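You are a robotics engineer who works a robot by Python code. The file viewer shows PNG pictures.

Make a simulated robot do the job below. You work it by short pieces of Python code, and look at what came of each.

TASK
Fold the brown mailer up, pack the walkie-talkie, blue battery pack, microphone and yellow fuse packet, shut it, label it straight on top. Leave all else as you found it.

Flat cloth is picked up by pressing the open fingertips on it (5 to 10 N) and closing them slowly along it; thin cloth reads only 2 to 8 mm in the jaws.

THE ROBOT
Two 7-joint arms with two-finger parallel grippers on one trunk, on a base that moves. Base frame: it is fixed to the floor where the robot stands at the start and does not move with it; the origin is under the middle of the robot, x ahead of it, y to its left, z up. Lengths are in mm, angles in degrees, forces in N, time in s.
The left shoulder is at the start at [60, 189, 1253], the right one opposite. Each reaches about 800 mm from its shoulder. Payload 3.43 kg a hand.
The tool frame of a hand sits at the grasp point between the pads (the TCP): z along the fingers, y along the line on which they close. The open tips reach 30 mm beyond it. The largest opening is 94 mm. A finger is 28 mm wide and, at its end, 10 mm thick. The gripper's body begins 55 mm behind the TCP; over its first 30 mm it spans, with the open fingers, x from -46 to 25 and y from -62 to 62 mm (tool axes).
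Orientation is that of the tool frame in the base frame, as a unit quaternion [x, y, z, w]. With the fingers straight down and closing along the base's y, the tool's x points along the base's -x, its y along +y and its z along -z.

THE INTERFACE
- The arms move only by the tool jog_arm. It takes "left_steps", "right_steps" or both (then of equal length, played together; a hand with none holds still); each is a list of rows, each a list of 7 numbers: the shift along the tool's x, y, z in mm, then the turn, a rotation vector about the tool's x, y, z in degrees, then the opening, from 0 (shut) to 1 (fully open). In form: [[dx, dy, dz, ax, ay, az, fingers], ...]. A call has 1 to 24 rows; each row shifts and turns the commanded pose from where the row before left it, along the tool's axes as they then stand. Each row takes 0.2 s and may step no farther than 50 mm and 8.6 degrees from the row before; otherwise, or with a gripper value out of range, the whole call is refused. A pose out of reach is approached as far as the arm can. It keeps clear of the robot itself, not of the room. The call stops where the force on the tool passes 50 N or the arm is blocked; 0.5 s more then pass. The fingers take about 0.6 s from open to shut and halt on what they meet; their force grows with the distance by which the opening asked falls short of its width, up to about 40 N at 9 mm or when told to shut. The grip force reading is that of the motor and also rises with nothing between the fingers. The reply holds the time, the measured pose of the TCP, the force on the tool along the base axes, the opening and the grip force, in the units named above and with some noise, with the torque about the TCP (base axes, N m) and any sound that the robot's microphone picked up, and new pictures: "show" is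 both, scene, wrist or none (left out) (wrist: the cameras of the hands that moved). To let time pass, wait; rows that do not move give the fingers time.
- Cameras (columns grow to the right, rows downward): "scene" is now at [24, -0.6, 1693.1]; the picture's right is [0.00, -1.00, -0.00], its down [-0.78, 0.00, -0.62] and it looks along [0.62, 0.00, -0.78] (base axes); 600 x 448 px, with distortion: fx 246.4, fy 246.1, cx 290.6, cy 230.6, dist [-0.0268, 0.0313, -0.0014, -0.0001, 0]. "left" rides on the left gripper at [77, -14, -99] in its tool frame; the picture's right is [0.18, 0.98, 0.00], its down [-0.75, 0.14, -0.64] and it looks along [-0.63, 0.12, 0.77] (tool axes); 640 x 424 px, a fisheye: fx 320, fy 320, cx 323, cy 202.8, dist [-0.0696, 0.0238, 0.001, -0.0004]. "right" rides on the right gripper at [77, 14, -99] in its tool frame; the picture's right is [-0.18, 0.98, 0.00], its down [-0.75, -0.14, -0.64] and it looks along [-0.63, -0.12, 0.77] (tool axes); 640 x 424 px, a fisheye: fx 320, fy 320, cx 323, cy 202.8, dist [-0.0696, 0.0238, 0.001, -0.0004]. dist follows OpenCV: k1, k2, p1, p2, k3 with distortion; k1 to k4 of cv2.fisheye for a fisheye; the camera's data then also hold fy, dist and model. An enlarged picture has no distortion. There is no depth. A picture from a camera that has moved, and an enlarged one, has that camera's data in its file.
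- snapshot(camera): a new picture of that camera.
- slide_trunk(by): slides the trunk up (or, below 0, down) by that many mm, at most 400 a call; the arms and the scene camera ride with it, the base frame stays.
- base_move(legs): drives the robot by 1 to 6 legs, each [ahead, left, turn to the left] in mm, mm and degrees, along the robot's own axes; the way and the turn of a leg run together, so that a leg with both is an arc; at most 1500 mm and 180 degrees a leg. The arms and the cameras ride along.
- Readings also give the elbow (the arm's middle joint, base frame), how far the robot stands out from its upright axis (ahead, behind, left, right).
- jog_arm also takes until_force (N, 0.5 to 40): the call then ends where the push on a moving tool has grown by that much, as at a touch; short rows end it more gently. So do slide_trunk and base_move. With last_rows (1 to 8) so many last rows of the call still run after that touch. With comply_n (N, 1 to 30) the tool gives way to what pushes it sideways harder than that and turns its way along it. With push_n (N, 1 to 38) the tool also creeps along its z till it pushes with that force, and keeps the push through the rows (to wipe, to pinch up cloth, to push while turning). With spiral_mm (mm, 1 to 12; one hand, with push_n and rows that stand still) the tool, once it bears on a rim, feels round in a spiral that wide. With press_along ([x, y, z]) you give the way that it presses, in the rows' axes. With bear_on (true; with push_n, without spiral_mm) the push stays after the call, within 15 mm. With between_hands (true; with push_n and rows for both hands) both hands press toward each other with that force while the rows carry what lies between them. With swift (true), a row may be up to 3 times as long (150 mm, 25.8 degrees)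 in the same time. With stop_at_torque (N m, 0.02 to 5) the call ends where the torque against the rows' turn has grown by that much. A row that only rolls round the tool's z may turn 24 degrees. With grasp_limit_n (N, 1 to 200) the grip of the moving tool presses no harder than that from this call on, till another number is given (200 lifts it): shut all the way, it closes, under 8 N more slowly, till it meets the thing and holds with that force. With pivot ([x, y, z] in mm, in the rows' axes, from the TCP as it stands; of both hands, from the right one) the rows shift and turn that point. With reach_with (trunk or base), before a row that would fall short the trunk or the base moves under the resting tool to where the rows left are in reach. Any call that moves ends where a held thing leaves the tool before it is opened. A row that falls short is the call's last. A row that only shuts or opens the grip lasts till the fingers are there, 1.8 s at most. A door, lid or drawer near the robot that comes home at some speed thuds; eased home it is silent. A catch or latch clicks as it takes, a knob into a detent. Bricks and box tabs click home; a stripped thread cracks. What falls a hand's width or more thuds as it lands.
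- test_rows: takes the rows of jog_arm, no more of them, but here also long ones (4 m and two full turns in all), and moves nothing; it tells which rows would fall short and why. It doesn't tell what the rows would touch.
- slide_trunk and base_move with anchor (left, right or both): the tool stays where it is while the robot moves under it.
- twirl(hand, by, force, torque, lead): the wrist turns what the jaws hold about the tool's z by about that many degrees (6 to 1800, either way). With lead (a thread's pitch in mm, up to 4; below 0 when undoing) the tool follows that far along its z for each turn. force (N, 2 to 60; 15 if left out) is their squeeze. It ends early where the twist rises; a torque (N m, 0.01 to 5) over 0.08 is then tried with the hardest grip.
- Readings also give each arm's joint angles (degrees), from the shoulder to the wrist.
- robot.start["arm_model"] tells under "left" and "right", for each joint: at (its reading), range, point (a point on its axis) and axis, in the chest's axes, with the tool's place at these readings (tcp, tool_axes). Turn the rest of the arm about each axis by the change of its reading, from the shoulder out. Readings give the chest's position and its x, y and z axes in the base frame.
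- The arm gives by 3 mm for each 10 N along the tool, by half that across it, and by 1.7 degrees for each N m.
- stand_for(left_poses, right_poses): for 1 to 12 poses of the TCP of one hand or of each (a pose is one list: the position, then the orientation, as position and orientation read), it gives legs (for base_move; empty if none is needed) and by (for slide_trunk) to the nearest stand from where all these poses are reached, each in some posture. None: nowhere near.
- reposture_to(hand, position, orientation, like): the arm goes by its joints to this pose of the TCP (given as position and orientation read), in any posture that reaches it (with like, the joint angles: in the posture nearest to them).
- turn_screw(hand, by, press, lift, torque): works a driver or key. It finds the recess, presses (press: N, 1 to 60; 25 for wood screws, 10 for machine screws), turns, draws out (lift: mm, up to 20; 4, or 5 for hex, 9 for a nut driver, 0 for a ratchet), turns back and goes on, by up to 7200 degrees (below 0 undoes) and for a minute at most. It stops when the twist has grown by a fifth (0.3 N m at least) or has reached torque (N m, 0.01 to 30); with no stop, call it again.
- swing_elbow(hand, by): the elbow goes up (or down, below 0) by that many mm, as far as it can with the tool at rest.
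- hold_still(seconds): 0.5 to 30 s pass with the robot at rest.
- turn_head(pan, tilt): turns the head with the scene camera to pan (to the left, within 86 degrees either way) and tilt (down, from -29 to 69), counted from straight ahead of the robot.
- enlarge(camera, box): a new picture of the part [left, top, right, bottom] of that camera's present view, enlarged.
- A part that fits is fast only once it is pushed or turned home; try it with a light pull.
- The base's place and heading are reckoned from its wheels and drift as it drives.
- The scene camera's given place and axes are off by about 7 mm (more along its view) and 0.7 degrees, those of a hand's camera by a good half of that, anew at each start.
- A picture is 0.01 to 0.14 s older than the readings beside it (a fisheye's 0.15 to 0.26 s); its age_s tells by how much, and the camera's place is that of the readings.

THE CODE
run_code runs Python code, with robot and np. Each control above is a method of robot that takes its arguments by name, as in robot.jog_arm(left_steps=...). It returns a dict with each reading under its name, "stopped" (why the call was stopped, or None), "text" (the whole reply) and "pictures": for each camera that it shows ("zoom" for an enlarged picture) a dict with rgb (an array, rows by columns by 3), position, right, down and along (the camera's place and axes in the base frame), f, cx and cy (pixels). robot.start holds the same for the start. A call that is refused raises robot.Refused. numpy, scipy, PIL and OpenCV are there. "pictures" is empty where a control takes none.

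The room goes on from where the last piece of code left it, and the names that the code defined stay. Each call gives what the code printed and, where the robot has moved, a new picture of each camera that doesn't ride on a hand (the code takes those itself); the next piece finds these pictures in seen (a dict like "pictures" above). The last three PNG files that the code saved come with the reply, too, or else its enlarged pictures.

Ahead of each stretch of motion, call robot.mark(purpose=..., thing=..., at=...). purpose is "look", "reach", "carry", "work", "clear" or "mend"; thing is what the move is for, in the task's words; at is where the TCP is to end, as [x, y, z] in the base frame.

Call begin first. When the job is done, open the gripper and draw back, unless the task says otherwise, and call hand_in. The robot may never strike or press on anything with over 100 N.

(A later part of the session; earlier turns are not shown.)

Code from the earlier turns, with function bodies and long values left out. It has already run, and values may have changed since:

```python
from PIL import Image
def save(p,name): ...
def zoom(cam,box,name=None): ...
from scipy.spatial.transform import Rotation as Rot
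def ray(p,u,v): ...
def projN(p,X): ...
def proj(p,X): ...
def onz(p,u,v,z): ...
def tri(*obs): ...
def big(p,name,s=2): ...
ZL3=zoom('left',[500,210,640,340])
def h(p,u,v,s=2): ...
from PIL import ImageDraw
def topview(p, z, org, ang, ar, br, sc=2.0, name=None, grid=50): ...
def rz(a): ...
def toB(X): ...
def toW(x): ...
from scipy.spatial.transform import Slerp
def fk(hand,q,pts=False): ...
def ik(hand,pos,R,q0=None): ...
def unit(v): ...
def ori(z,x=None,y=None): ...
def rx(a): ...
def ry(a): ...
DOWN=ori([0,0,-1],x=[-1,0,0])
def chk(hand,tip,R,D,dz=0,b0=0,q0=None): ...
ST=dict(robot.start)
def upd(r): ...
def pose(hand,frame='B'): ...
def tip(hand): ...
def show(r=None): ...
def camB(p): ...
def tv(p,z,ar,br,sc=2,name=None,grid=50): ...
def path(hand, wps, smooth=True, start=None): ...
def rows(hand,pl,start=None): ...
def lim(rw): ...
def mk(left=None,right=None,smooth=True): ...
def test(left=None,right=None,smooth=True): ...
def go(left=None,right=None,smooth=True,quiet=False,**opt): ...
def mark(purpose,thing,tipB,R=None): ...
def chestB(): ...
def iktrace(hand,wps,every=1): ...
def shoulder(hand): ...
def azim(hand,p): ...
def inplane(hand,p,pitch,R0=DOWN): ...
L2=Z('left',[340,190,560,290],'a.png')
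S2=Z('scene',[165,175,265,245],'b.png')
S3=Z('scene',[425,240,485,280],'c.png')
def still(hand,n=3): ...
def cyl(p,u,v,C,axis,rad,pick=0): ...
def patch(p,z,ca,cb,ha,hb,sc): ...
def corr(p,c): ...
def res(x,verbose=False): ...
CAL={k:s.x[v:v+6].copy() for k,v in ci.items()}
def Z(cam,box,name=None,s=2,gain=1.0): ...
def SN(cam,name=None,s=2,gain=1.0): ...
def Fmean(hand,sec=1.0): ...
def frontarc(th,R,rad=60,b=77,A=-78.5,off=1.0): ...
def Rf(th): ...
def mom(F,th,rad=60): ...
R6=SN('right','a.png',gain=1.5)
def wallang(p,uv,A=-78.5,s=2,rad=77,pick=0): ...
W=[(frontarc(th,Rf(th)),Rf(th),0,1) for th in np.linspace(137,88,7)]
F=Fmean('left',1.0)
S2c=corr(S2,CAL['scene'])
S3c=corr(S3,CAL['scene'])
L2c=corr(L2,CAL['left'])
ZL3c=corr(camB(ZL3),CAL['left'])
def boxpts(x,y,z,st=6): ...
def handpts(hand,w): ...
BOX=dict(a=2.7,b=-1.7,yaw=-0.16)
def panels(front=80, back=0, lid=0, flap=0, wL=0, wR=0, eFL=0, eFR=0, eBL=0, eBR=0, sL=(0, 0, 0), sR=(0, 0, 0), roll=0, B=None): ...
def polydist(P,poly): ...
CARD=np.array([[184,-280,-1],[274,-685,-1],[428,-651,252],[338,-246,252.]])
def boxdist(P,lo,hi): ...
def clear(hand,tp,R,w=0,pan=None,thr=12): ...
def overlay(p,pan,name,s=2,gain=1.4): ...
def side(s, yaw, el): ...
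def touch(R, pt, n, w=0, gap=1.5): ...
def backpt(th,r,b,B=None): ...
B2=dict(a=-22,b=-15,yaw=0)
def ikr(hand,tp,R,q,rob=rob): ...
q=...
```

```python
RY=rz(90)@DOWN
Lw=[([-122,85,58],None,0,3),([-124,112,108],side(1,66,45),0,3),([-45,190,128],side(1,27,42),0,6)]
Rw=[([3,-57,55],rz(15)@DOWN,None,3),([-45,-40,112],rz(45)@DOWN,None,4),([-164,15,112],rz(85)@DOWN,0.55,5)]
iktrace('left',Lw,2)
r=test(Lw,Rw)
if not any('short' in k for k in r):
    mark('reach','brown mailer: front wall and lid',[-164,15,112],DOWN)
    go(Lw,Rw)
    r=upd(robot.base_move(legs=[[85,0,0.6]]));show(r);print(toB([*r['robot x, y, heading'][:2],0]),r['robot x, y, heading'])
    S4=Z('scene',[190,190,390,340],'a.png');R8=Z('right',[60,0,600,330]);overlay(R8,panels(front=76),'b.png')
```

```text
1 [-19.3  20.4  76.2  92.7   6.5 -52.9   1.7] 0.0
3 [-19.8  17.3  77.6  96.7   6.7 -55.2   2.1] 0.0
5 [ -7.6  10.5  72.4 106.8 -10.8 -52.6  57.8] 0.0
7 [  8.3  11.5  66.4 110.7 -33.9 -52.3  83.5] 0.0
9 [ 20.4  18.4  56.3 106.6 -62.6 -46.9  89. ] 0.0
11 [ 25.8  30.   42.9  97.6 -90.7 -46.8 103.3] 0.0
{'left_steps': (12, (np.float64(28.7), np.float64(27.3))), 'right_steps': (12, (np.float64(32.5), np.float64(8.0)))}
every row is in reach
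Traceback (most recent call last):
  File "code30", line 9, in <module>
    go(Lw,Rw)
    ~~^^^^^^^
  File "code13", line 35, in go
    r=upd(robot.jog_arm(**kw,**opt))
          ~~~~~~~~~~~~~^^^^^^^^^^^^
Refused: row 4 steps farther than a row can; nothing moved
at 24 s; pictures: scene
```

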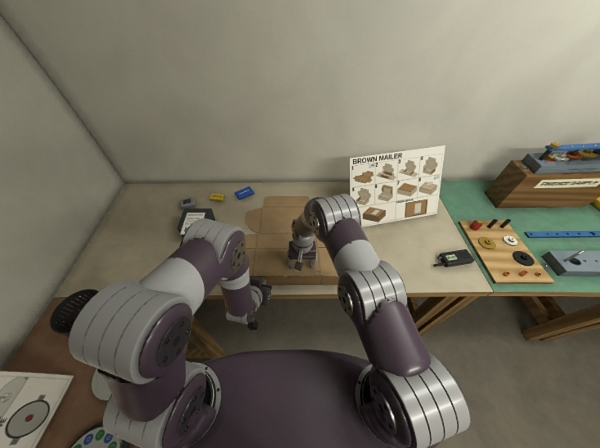

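```python
def slerp(R0,R1,t): return Slerp([0,1],Rot.from_matrix(np.array([R0,R1])))([t]).as_matrix()[0]
def ok(r): return not any('short' in k for k in r)
R0_=pose('left')[1];R1_=side(1,27,42)
Lw=[([-122,85,58],slerp(R0_,R1_,.1),0,3),([-124,112,108],slerp(R0_,R1_,.4),0,3),([-45,190,128],R1_,0,6)]
iktrace('left',Lw,2)
r=test(Lw,Rw)
if ok(r):
    mark('reach','brown mailer: front wall and lid',[-164,15,112],DOWN)
    go(Lw,Rw)
    r=upd(robot.base_move(legs=[[85,0,0.6]]));show(r);print(toB([*r['robot x, y, heading'][:2],0]),r['robot x, y, heading'])
    S4=Z('scene',[190,190,390,340],'a.png');R8=Z('right',[60,0,600,330]);overlay(R8,panels(front=76),'b.png')
```

```text
1 [-18.1  20.1  75.8  93.    4.2 -51.8   3.9] 0.0
3 [-15.7  16.6  76.3  97.6  -0.5 -52.    8.6] 0.0
5 [ -3.3  10.5  68.5 107.1 -21.2 -44.5  23.8] 0.0
7 [  9.3  13.9  57.2 112.1 -45.5 -40.8  43.2] 0.0
9 [ 18.8  24.2  43.3 111.2 -70.2 -40.4  67.5] 0.0
11 [ 24.8  36.4  30.4 104.4 -92.7 -44.9  95.1] 0.0
{'left_steps': (12, (np.float64(27.7), np.float64(6.4))), 'right_steps': (12, (np.float64(32.5), np.float64(8.0)))}
every row is in reach
left joints allow a turn about the tool's z of : [300.0, -60.0]
right joints allow a turn about the tool's z of : [220.0, -120.0]
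left tip [-45.4 191.4 127.7] z [0.33, -0.67, -0.67] F [-0.2  0.3  0.2] T [-0.02, 0.04, -0.01] w 0.1 30.4 q [27.0, 42.0, 25.0, 99.0, -102.0, -50.0, 108.0]
right tip [-164.8   13.6  105.1] z [-0.0, -0.0, -1.0] F [ 0.1 -0.3  0. ] T [-0.01, 0.0, -0.04] w 52.2 0.0 q [-36.0, 42.0, 6.0, 116.0, 0.0, 16.0, -50.0]
t 27.7
left tip [ 34.1 197.  126.7] z [0.34, -0.66, -0.67] F [-0.2 -0.2  0.1] T [0.0, 0.05, 0.05] w 0.1 30.0 q [27.0, 42.0, 25.0, 99.0, -102.0, -50.0, 108.0]
right tip [-83.   18.4 105.8] z [-0.0, -0.0, -1.0] F [-0.1  0.8  0.4] T [-0.0, -0.04, 0.0] w 52.2 0.1 q [-36.0, 42.0, 6.0, 116.0, 0.0, 16.0, -50.0]
t 29.4
[-425.3   -9.2 -862. ] [208.7, 90.2, 16.2]
at 29 s; pictures: scene, a.png, b.png
```

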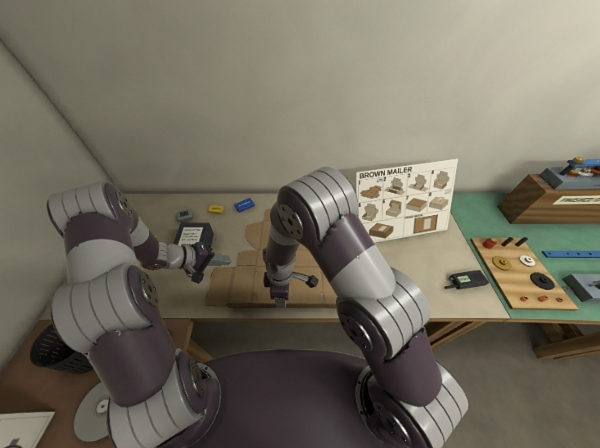

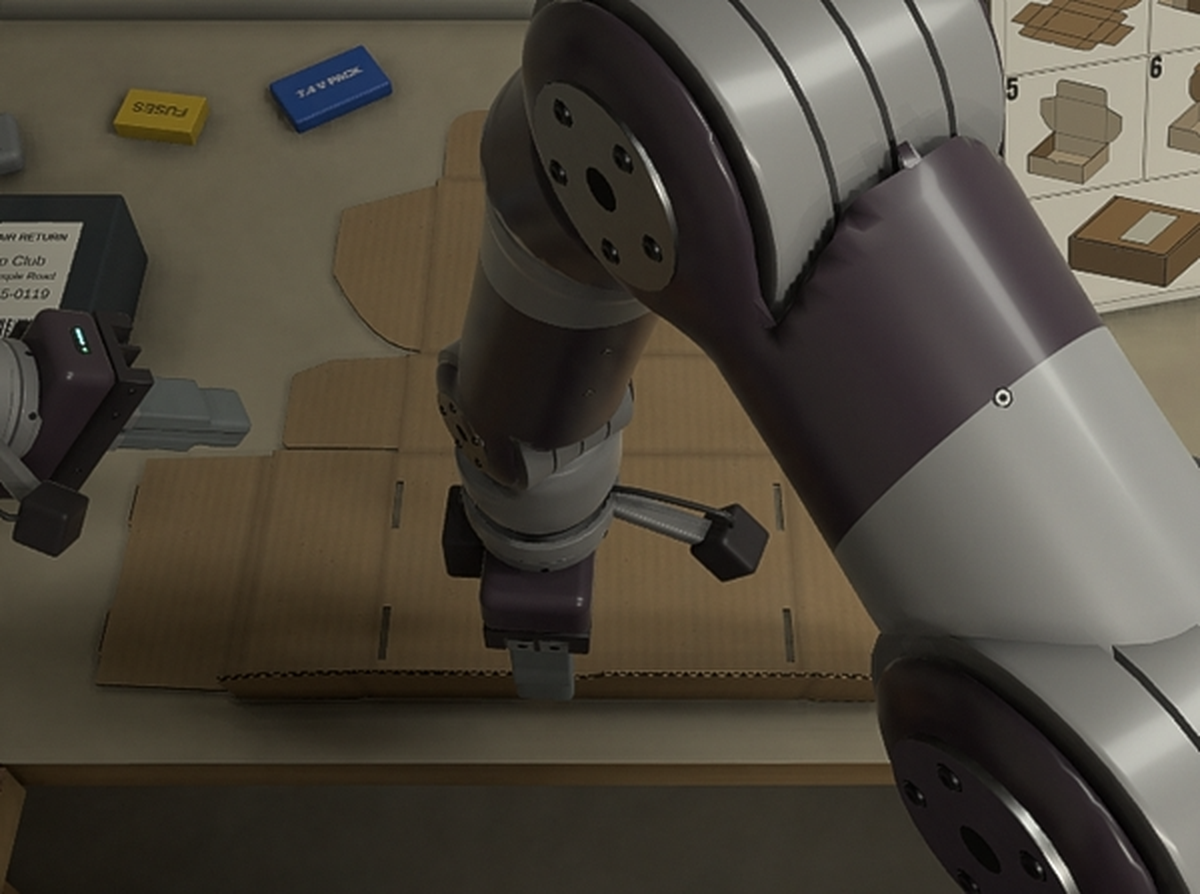

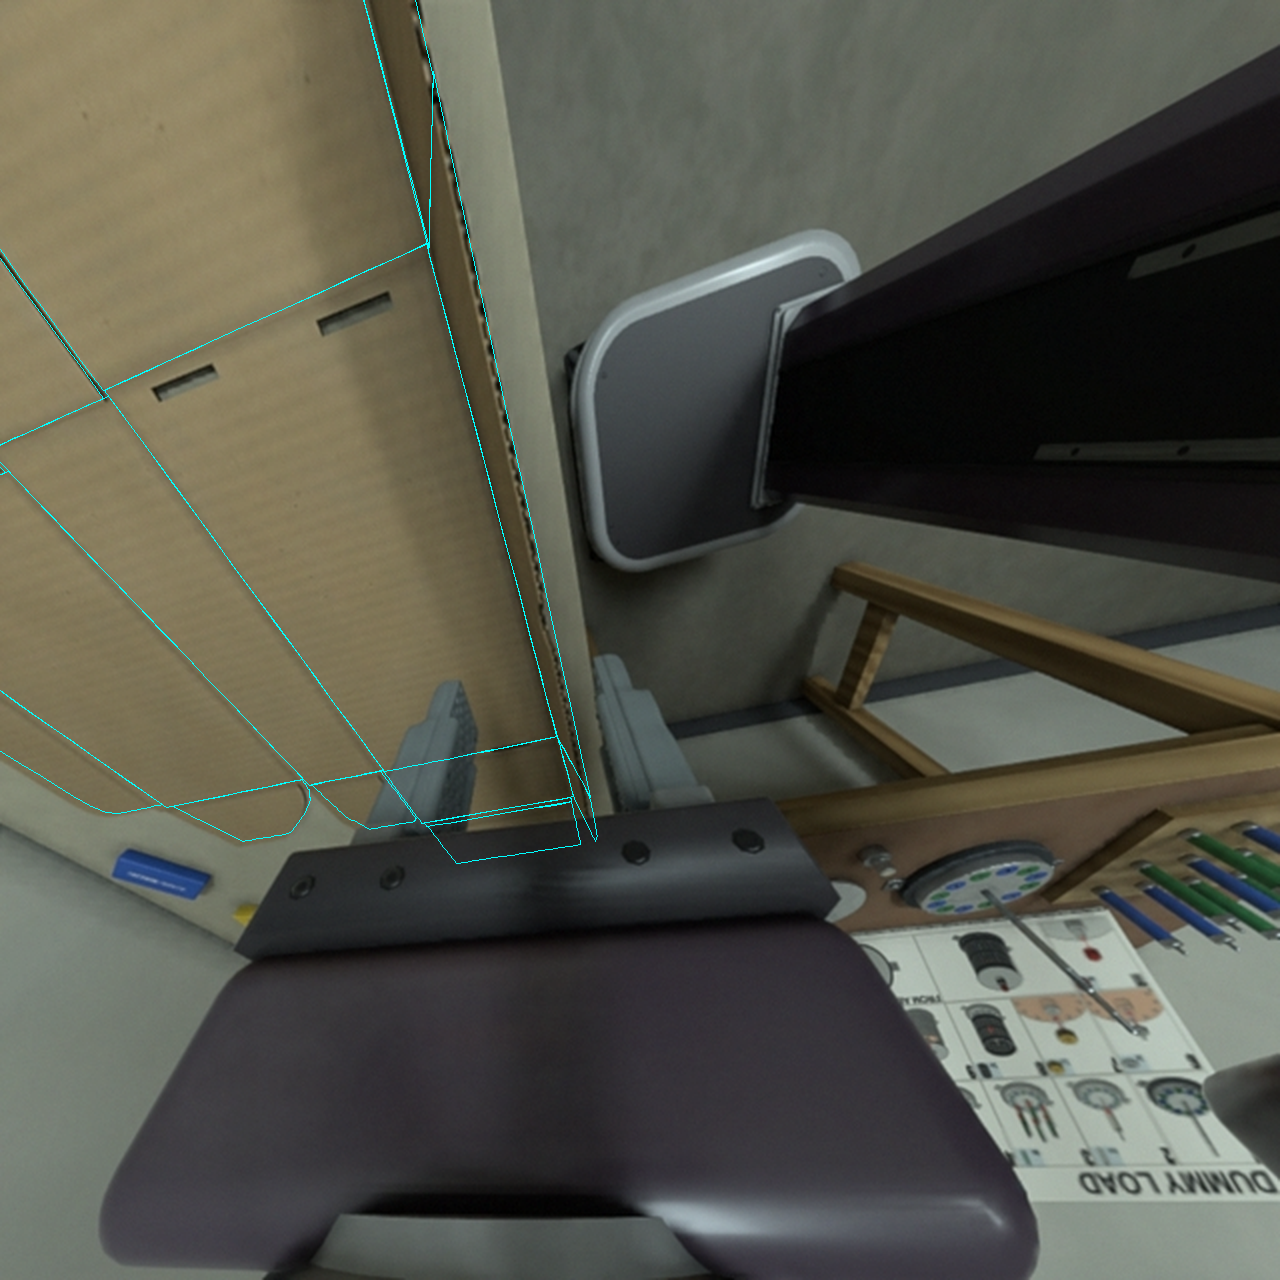

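```python
Rw=[([-86,32,75],RY,0.55,3),([-84,36,32],RY,0.3,3),(None,None,0,1)]
Lw=[([140,208,112],side(1,4,42),0,6)]
r=test(Lw,Rw)
if ok(r):
    mark('reach','brown mailer: front wall',[-84,36,32],RY)
    go(Lw,Rw)
    R9=Z('right',[60,0,600,330]);overlay(R9,panels(front=90,B=dict(a=-2.7,b=-1.7,yaw=0)),'b.png')
```

```text
{'left_steps': (7, (np.float64(19.4), np.float64(3.9))), 'right_steps': (7, (np.float64(18.1), np.float64(1.3)))}
every row is in reach
left joints allow a turn about the tool's z of : [310.0, -30.0]
right joints allow a turn about the tool's z of : [220.0, -120.0]
left tip [141.  209.1 113.2] z [0.05, -0.74, -0.67] F [0.3 0.1 0. ] T [-0.02, 0.01, 0.01] w 0.1 30.8 q [22.0, 75.0, 3.0, 56.0, -132.0, -72.0, 136.0]
right tip [-83.8  36.1  31.1] z [-0.0, 0.0, -1.0] F [0.  0.  2.3] T [-0.34, -0.04, -0.04] w 7.4 39.8 q [-39.0, 54.0, 9.0, 108.0, 2.0, 9.0, -52.0]
t 31.7
at 32 s; pictures: scene, b.png
```

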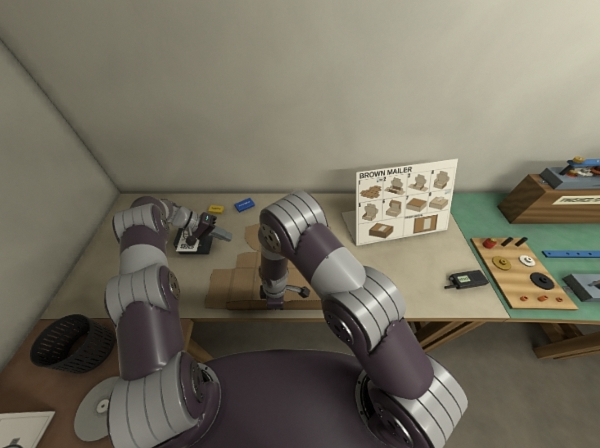

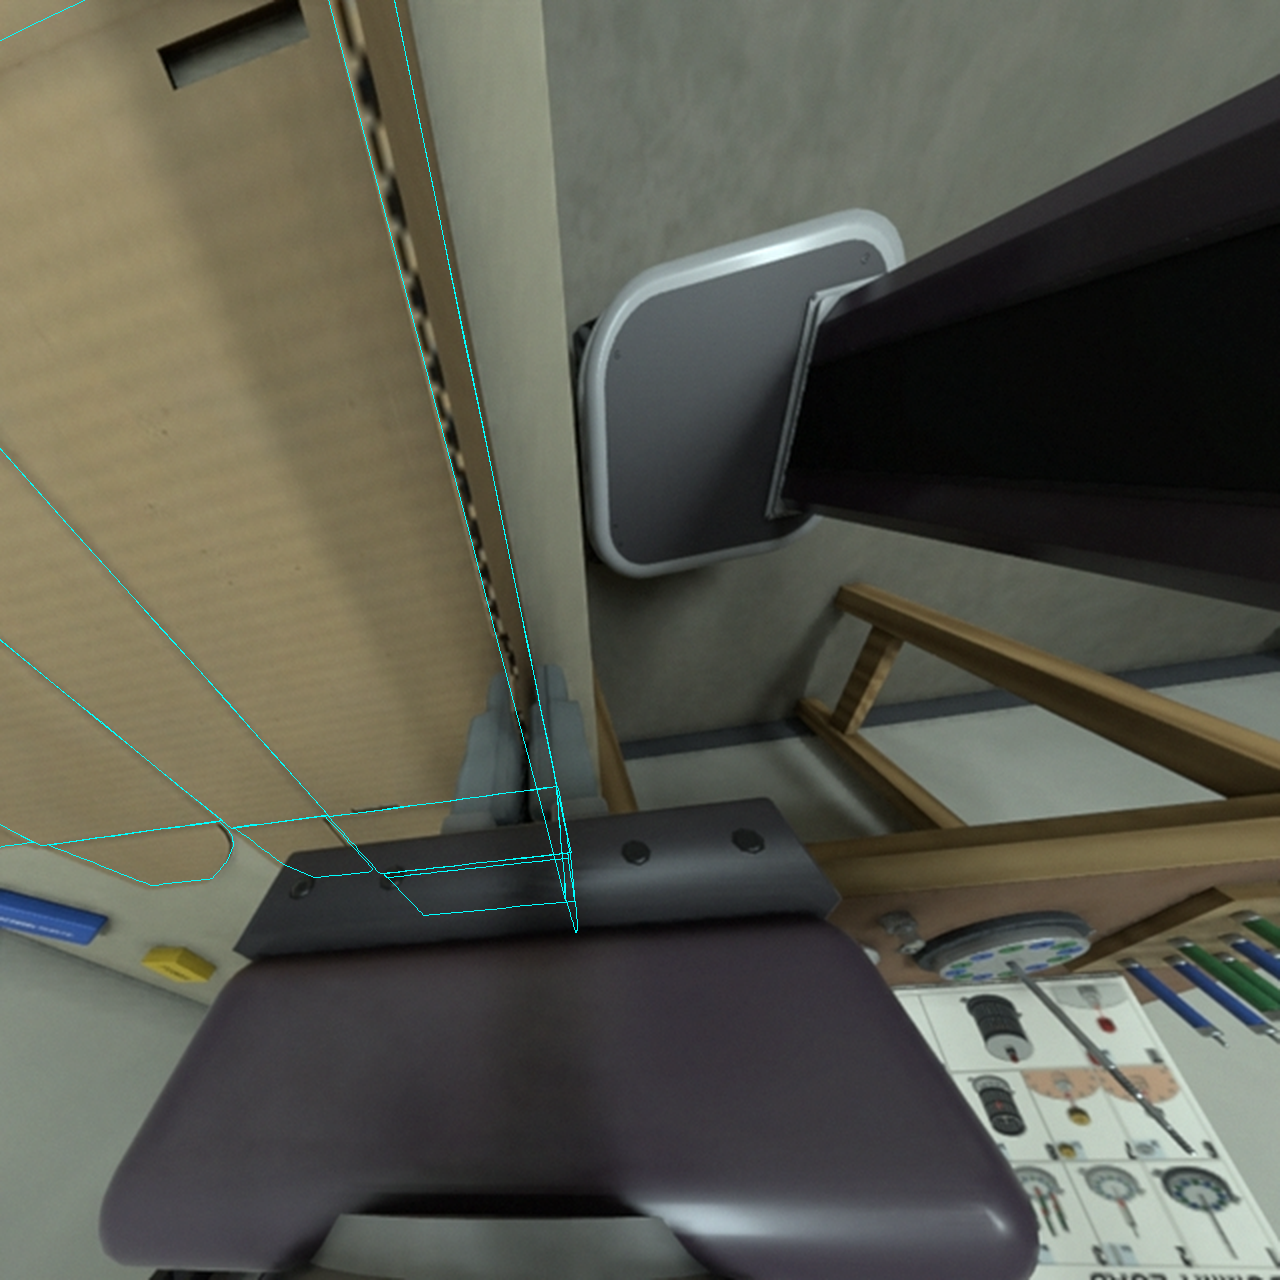

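```python
def TT(R=np.eye(3),t=(0,0,0)): M=np.eye(4);M[:3,:3]=R;M[:3,3]=t;return M
def frontframe(front,roll,B,dz=0):
    return TT(rz(B['yaw']),(B['a'],B['b'],0.5+dz))@TT(t=(0,-127.5,0))@TT(rx(roll))@TT(t=(0,127.5,0))@TT(t=(-81.3,0,0))@TT(ry(front))
B1=dict(a=-2.5,b=-1.7,yaw=0);B2=dict(a=-22,b=-15,yaw=0)
Hrel=np.linalg.inv(frontframe(90,0,B1))@TT(pose('right')[1],tip('right'))
def onfront(front,roll,B,dz=0):
    M=frontframe(front,roll,B,dz)@Hrel;return M[:3,3],M[:3,:3]
Bm=dict(a=-13,b=-9,yaw=0)
Rw=[(*onfront(99,3,Bm,1),0,4),(*onfront(102,14,B2,1),0,5)]
iktrace('right',Rw,2)
r=test(None,Rw)
if ok(r):
    mark('work','brown mailer: tilt it',*onfront(102,14,B2,1))
    go(None,Rw)
    pan=panels(front=102,roll=14,B=B2)
    L8=Z('left',[60,0,600,330]);overlay(L8,pan,'b.png');S5=Z('scene',[170,190,330,320]);overlay(S5,pan,'a.png')
```

```text
1 [-37.1  53.9  10.  106.2  12.   11.5 -64.4] 0.0
3 [-34.4  53.2  11.  104.3  21.3  17.  -76.2] 0.0
5 [-31.4  51.2  13.  104.   30.1  19.9 -87.8] 0.0
7 [ -28.1   47.    17.2  104.5   41.1   21.4 -102.3] 0.0
9 [ -24.4   42.8   20.6  105.4   48.5   24.3 -113.5] 0.0
{'right_steps': (9, (np.float64(9.0), np.float64(2.4)))}
every row is in reach
right joints allow a turn about the tool's z of : [290.0, -60.0]
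left tip [141.7 207.3 111.5] z [0.05, -0.74, -0.67] F [-0.8 -0.3  1.2] T [0.03, -0.01, -0.01] w 0.1 30.3 q [22.0, 75.0, 3.0, 56.0, -132.0, -72.0, 136.0]
right tip [-97.5   8.2  72.8] z [-0.2, 0.23, -0.95] F [0.4 0.3 0.7] T [-0.3, -0.17, 0.2] w 7.4 40.0 q [-25.0, 43.0, 18.0, 107.0, 48.0, 23.0, -112.0]
t 34.5
at 34 s; pictures: scene, b.png, a.png
```

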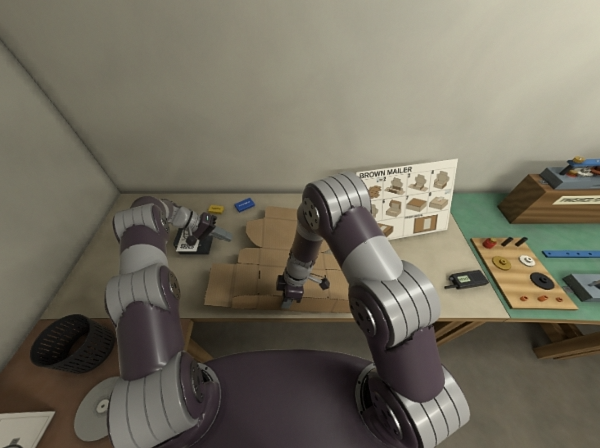

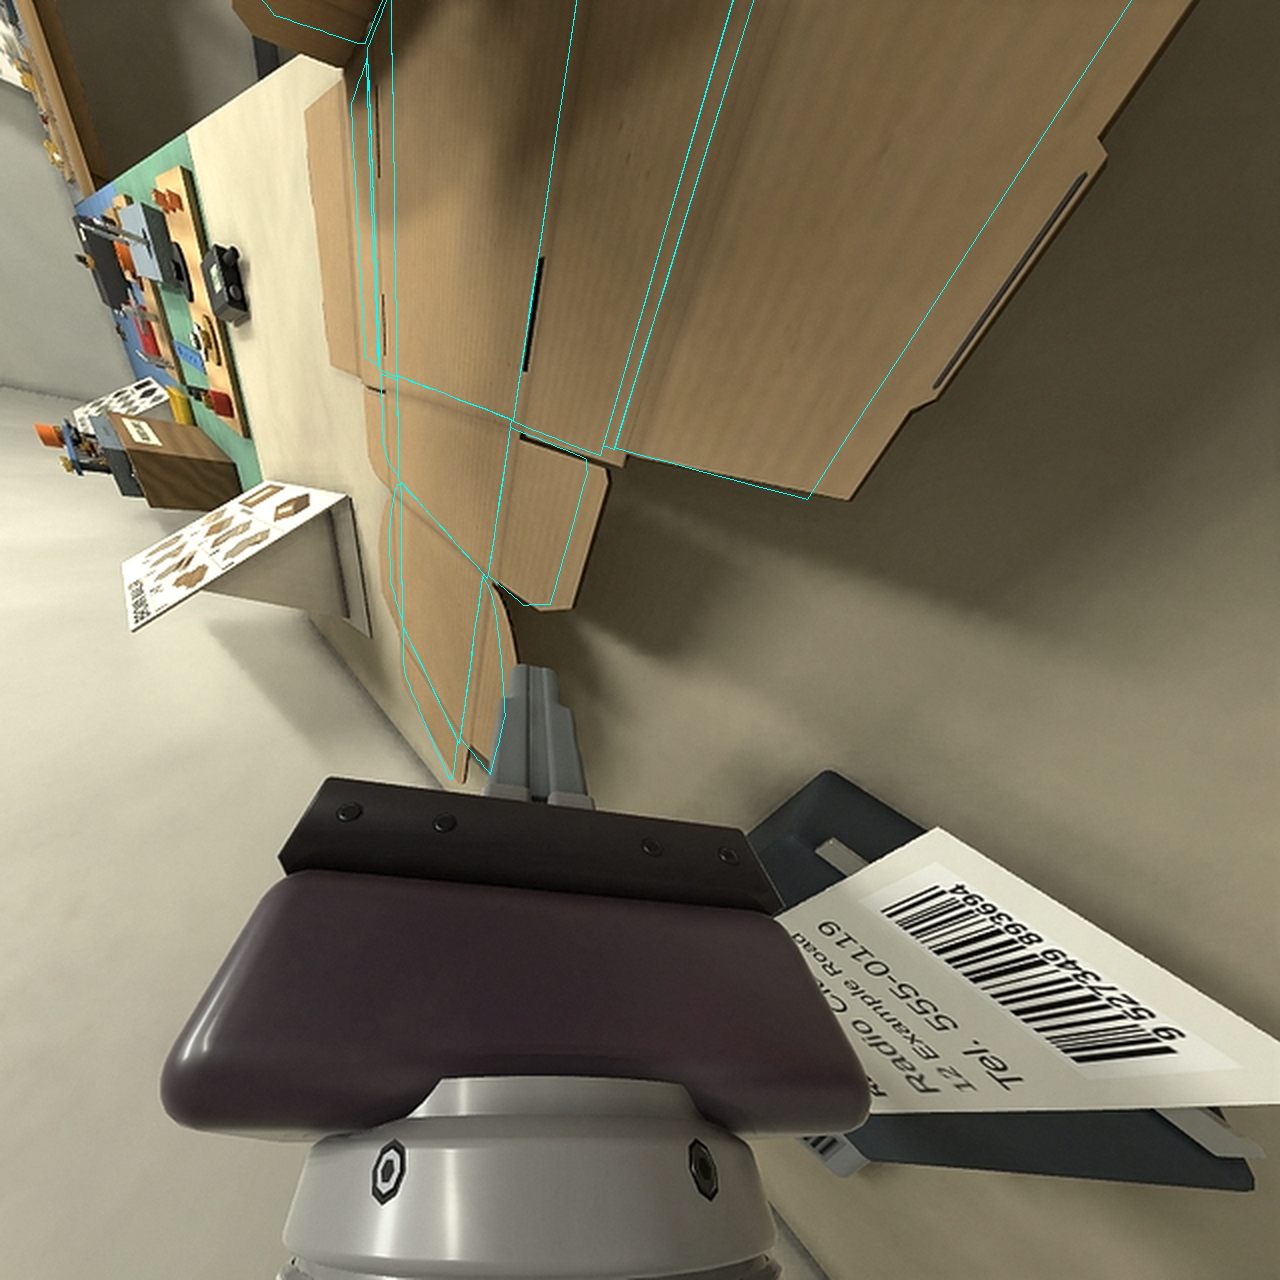

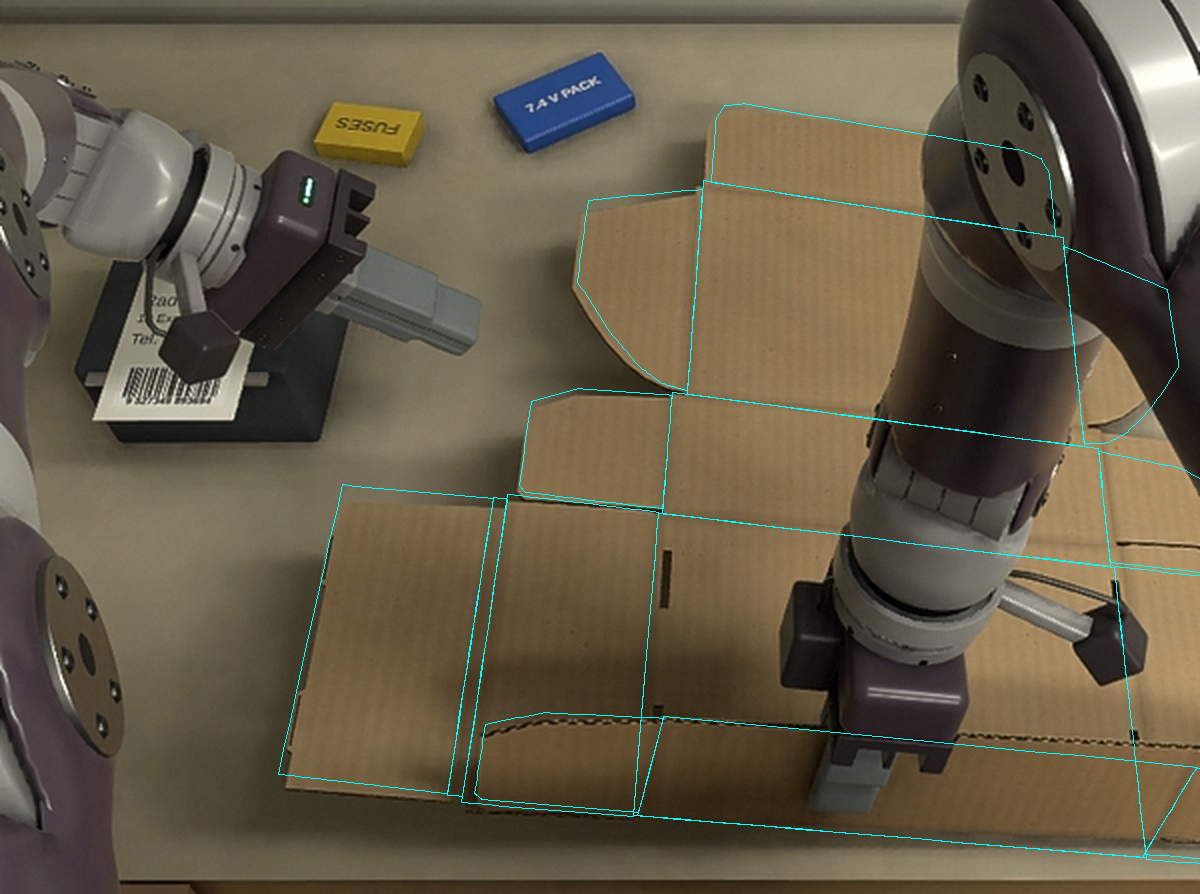

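```python
RS=side(1,0,38)
Lw=[([155,172,68],side(1,1,40),0,3),([158,146,45],RS,0,2),([158,118,31],RS,0,2),([158,92,26],RS,0,2)]
pan=panels(front=102,roll=13,wL=-4,B=B2)
for p,R,o in path('left',Lw): print(p+30*R[:,2],clear('left',p+30*R[:,2],R,0,pan,thr=15))
r=test(Lw)
```

```text
[147.4 196.   95.8] {}
[152.  184.2  81.3] {}
[155. 172.  68.] {'tip/eBL': 14}
[157.  159.3  55.5] {'tip/eBL': 11, 'tip/wL': 9}
[158. 146.  45.] {'tip/eBL': 12, 'tip/wL': 5, 'finger/eBL': 12, 'finger/wL': 12}
[158.  132.   36.7] {'tip/eBL': 13, 'tip/wL': 3, 'finger/eBL': 10, 'finger/wL': 0}
[158. 118.  31.] {'tip/eBL': 13, 'tip/wL': 7, 'finger/eBL': 9, 'finger/wL': -1, 'cam/inL': 14}
[158.  104.8  27.6] {'tip/back': 14, 'tip/eBL': 13, 'tip/wL': 8, 'finger/back': 9, 'finger/lid': 14, 'finger/eBL': 8, 'finger/wL': -1, 'body/eBL': 10, 'cam/inL': 14}
[158.  92.  26.] {'tip/back': 10, 'tip/lid': 9, 'tip/eBL': 12, 'tip/wL': 8, 'finger/back': 5, 'finger/lid': 3, 'finger/eBL': 7, 'finger/wL': -1, 'body/eBL': 5, 'body/wL': 6}
{'left_steps': (9, (np.float64(20.3), np.float64(1.2)))}
every row is in reach
at 34 s; pictures: scene
```

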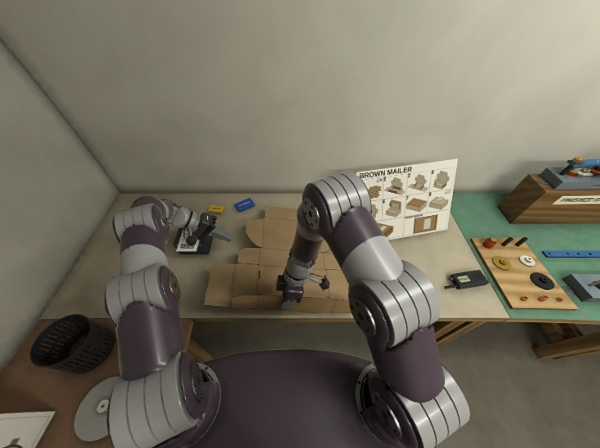

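```python
Lw=[([156,174,64],side(1,1,40),0,3),([160,148,40],RS,0,2),([160,120,27],RS,0,2),([160,92,24],RS,0,2)]
mark('reach','brown mailer: under the lid',[160,92,24],RS)
go(Lw)
L8=Z('left',[60,0,600,330],'b.png',gain=1.3);S5=Z('scene',[170,190,330,320],'a.png',gain=1.3)
```

```text
left joints allow a turn about the tool's z of : [320.0, -30.0]
left tip [160.3  92.6  25.3] z [0.0, -0.79, -0.62] F [-0.7  1.8 -0.4] T [-0.06, -0.02, 0.07] w 0.1 30.4 q [10.0, 96.0, -1.0, 37.0, -125.0, -71.0, 140.0]
right tip [-97.5   8.4  72.9] z [-0.2, 0.24, -0.95] F [ 0.2 -1.6 -0.1] T [-0.18, -0.03, -0.49] w 7.4 40.3 q [-25.0, 43.0, 19.0, 107.0, 49.0, 23.0, -113.0]
t 36.6
at 37 s; pictures: scene, b.png, a.png
```

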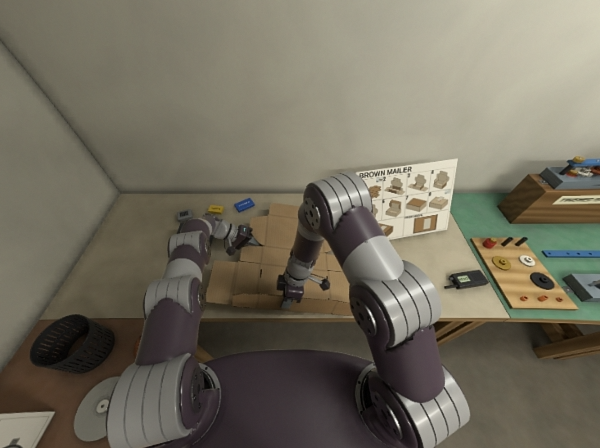

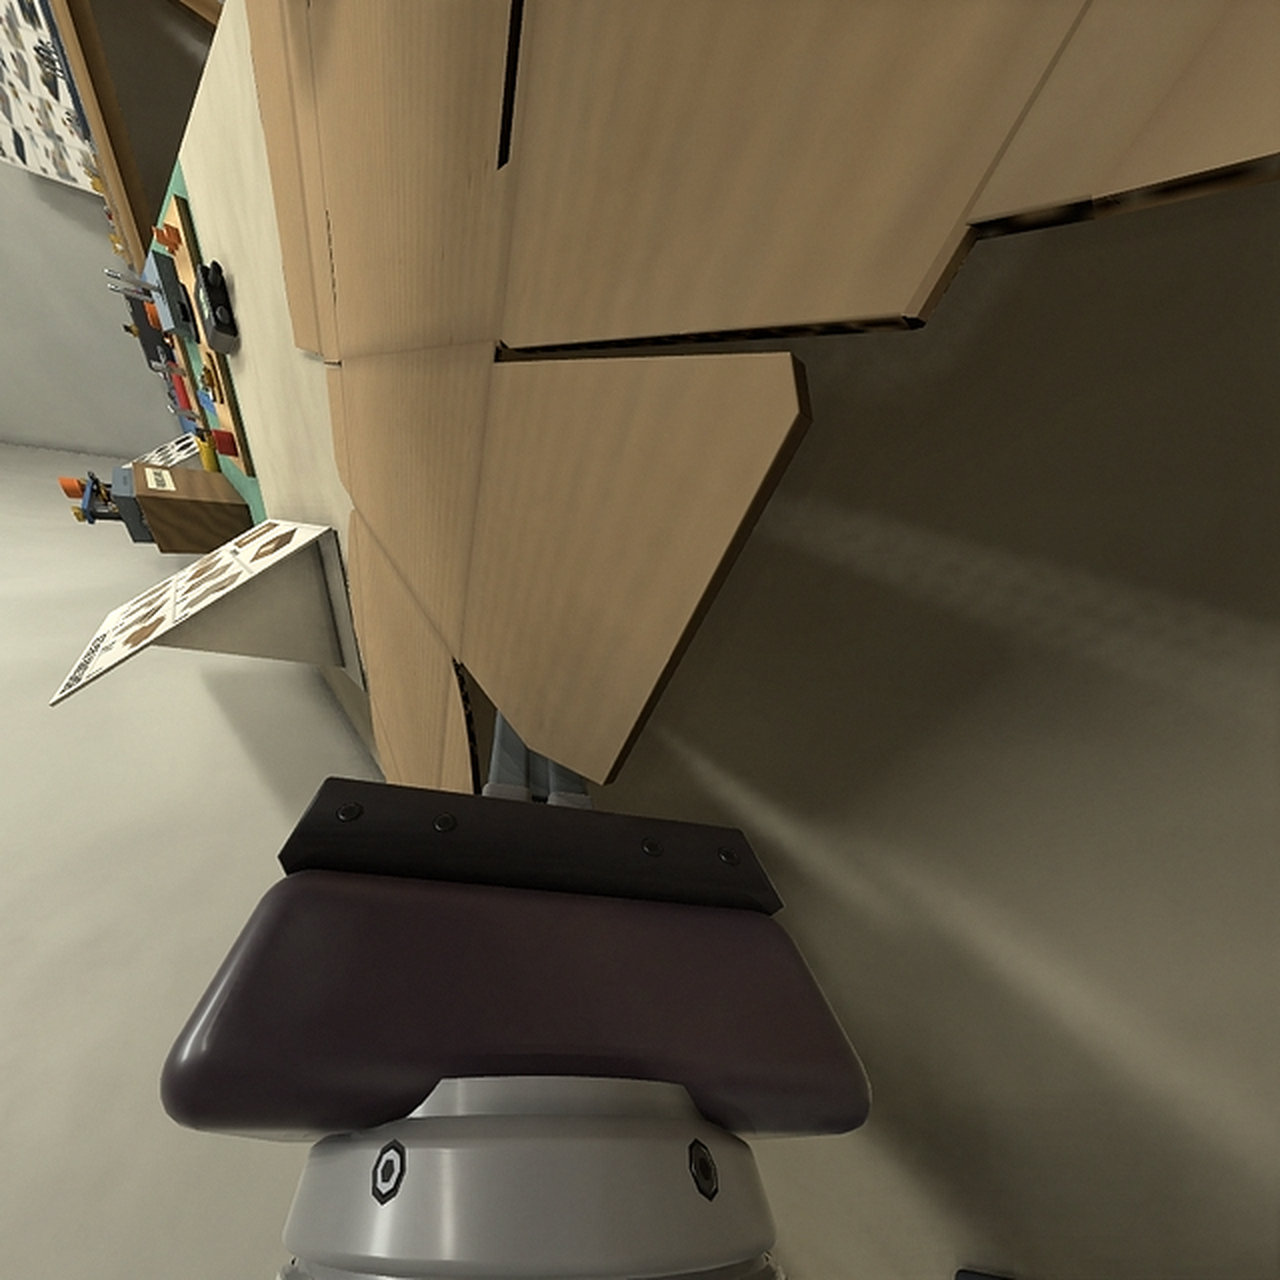

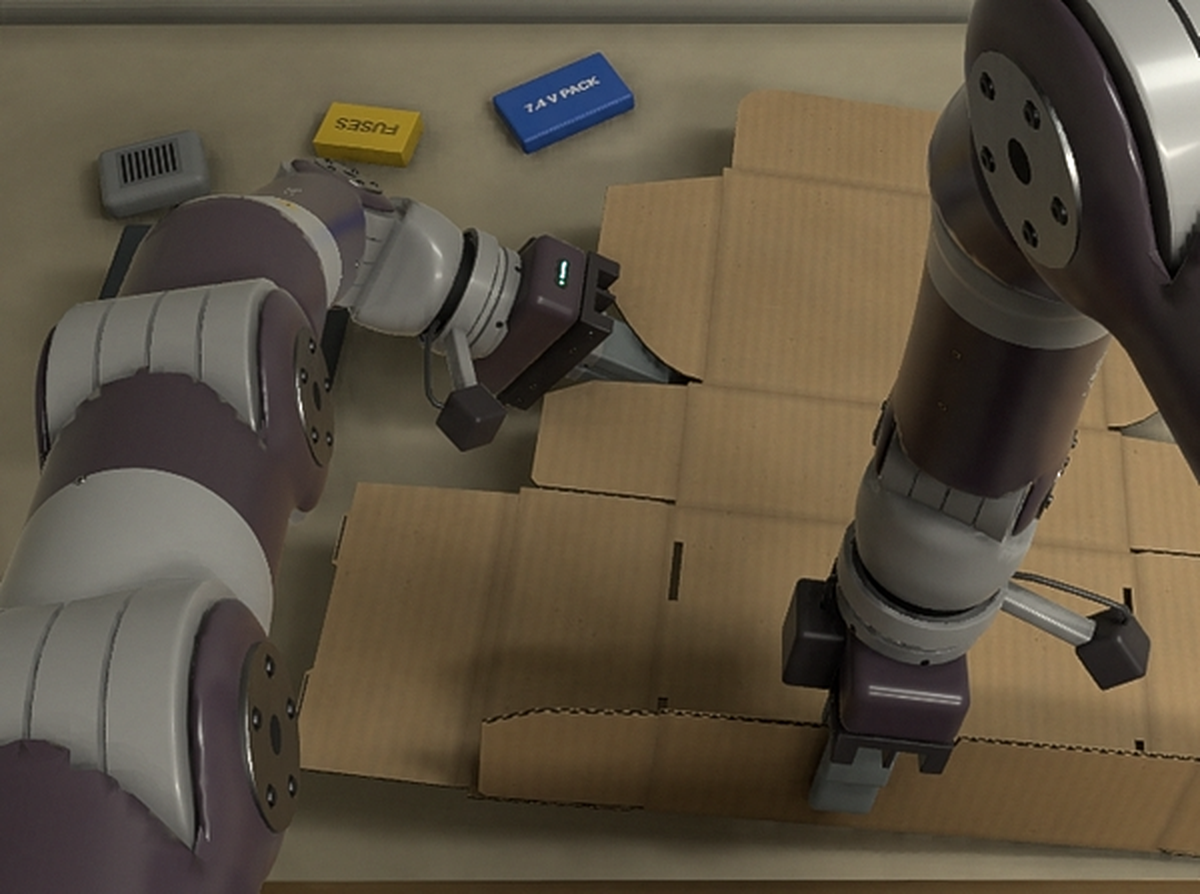

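```python
mark('carry','brown mailer: set it down',*onfront(98,0,B2,0.5))
Rw=[(*onfront(98,0,B2,0.5),0,6)]
go(None,Rw)
S5=Z('scene',[170,190,330,320]);overlay(S5,panels(front=98,back=20,B=B2),'a.png');L8=Z('left',[60,0,600,330]);overlay(L8,panels(front=98,back=20,B=B2),'b.png')
```

```text
right joints allow a turn about the tool's z of : [240.0, -100.0]
left tip [160.3  94.6  24.6] z [0.01, -0.79, -0.62] F [-1.   3.2 -0.9] T [-0.09, -0.06, 0.06] w 0.1 31.0 q [10.0, 96.0, -1.0, 38.0, -125.0, -71.0, 139.0]
right tip [-98.5  23.5  30.6] z [-0.14, 0.02, -0.99] F [ 2.8 -3.8  1.7] T [0.27, -0.21, -0.93] w 7.4 40.2 q [-35.0, 54.0, 10.0, 106.0, 19.0, 16.0, -73.0]
t 38.2
at 38 s; pictures: scene, a.png, b.png
```

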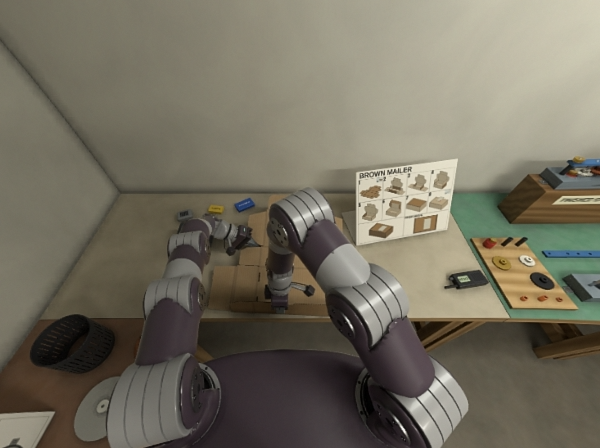

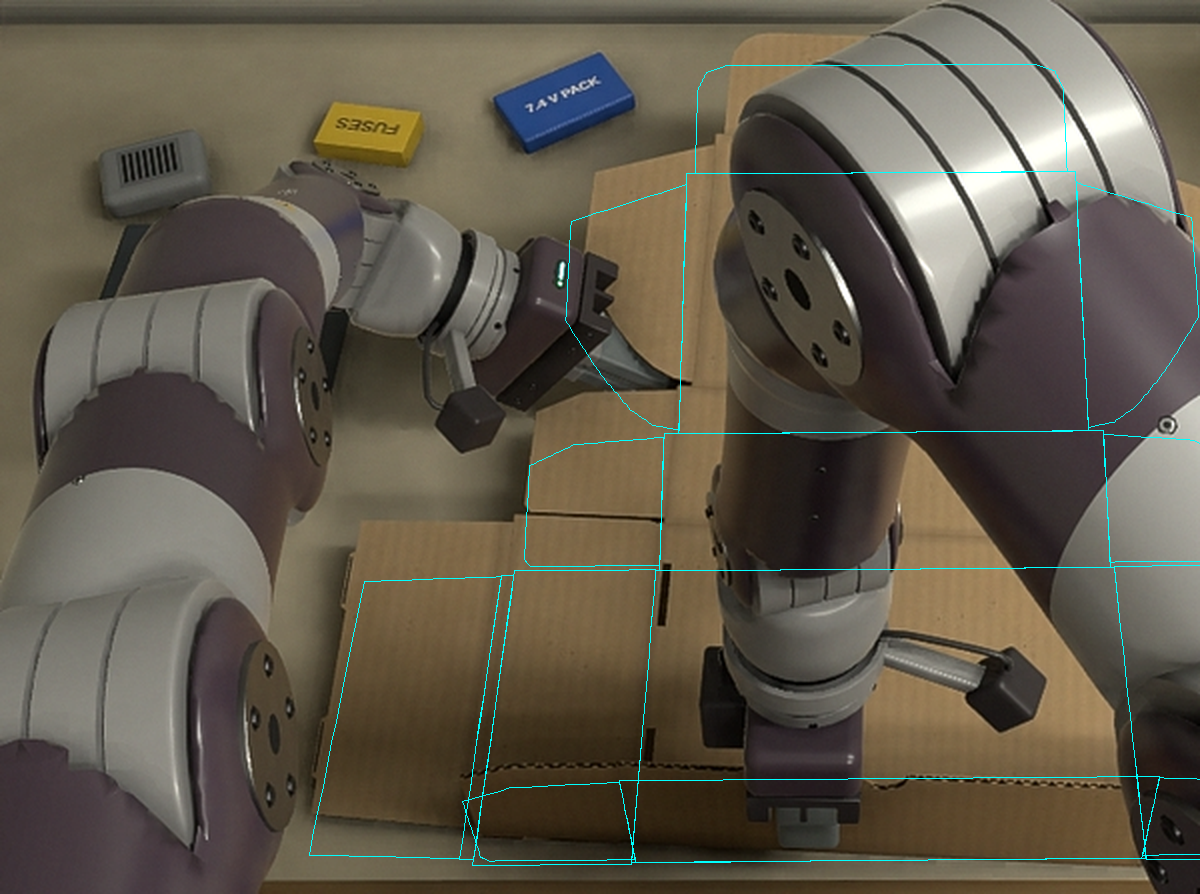

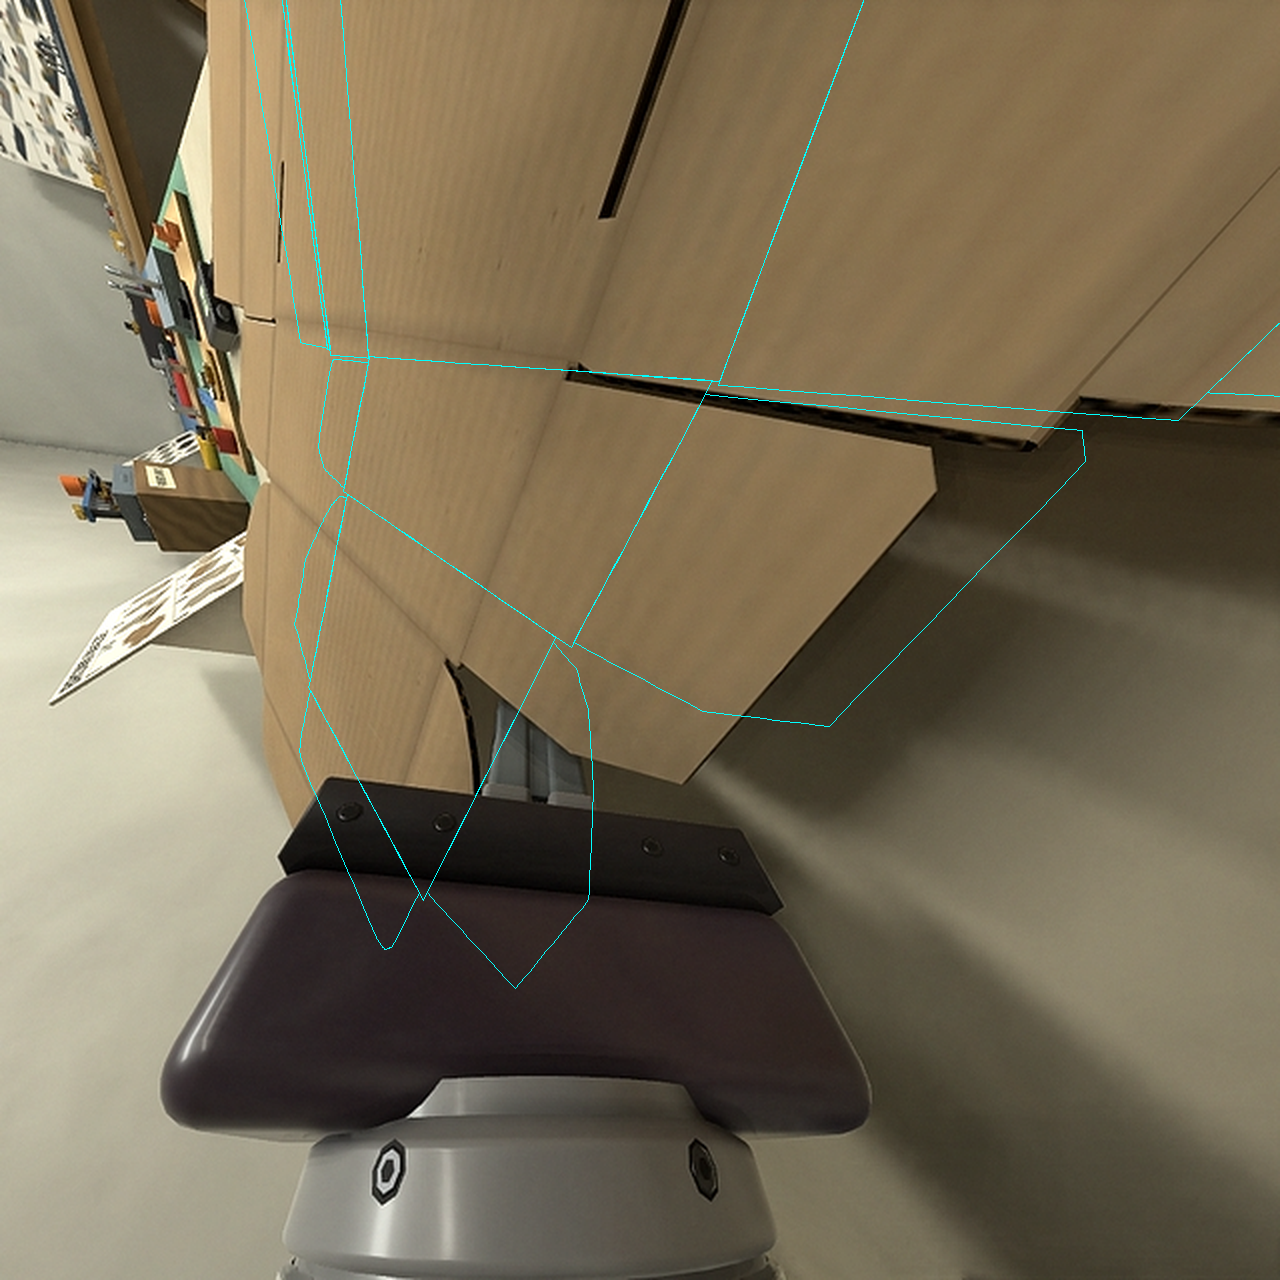

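```python
mark('work','brown mailer: hold its floor down',[-99,20,2],RY)
go(None,[([-99,22,27],slerp(pose('right')[1],RY,.5),1,3),([-99,20,6],RY,1,4)])
r=upd(robot.jog_arm(right_steps=[[0,0,0,0,0,0,1]]*4,push_n=20,bear_on=True));show(r)
S5=Z('scene',[170,190,330,320]);overlay(S5,panels(front=78,back=33,B=B2),'a.png');L8=Z('left',[60,0,600,330]);overlay(L8,panels(front=78,back=33,B=B2),'b.png')
R9=Z('right',[60,0,600,330]);overlay(R9,panels(front=78,back=33,B=B2),'c.png')
```

```text
right joints allow a turn about the tool's z of : [230.0, -130.0]
left tip [159.9  93.9  24.9] z [0.0, -0.79, -0.62] F [ 3.5  0.8 -3.8] T [0.04, 0.02, 0.02] w 0.1 30.3 q [10.0, 96.0, -1.0, 38.0, -125.0, -71.0, 140.0]
right tip [-96.9  20.9   9.8] z [0.0, -0.0, -1.0] F [-1.9  0.2 10.8] T [-0.05, -0.56, 0.07] w 93.9 0.0 q [-39.0, 56.0, 10.0, 110.0, -4.0, 3.0, -48.0]
t 40.0
left_mean force : [0.83, 1.77, -3.95]
right_mean force : [-0.55, -2.27, 15.23]
right_still pressing with : 20
right joints allow a turn about the tool's z of : [220.0, -130.0]
left tip [159.6  93.7  24.6] z [0.0, -0.79, -0.62] F [ 0.3  1.9 -4.3] T [-0.02, -0.01, 0.07] w 0.1 31.0 q [10.0, 96.0, -1.0, 38.0, -125.0, -71.0, 140.0]
right tip [-97.   20.2   7.4] z [0.01, 0.0, -1.0] F [-1.1 -2.6 17.2] T [-0.17, -0.9, -0.24] w 93.9 0.1 q [-39.0, 57.0, 11.0, 110.0, -8.0, 2.0, -44.0]
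t 41.1
at 41 s; pictures: scene, a.png, b.png, c.png
```

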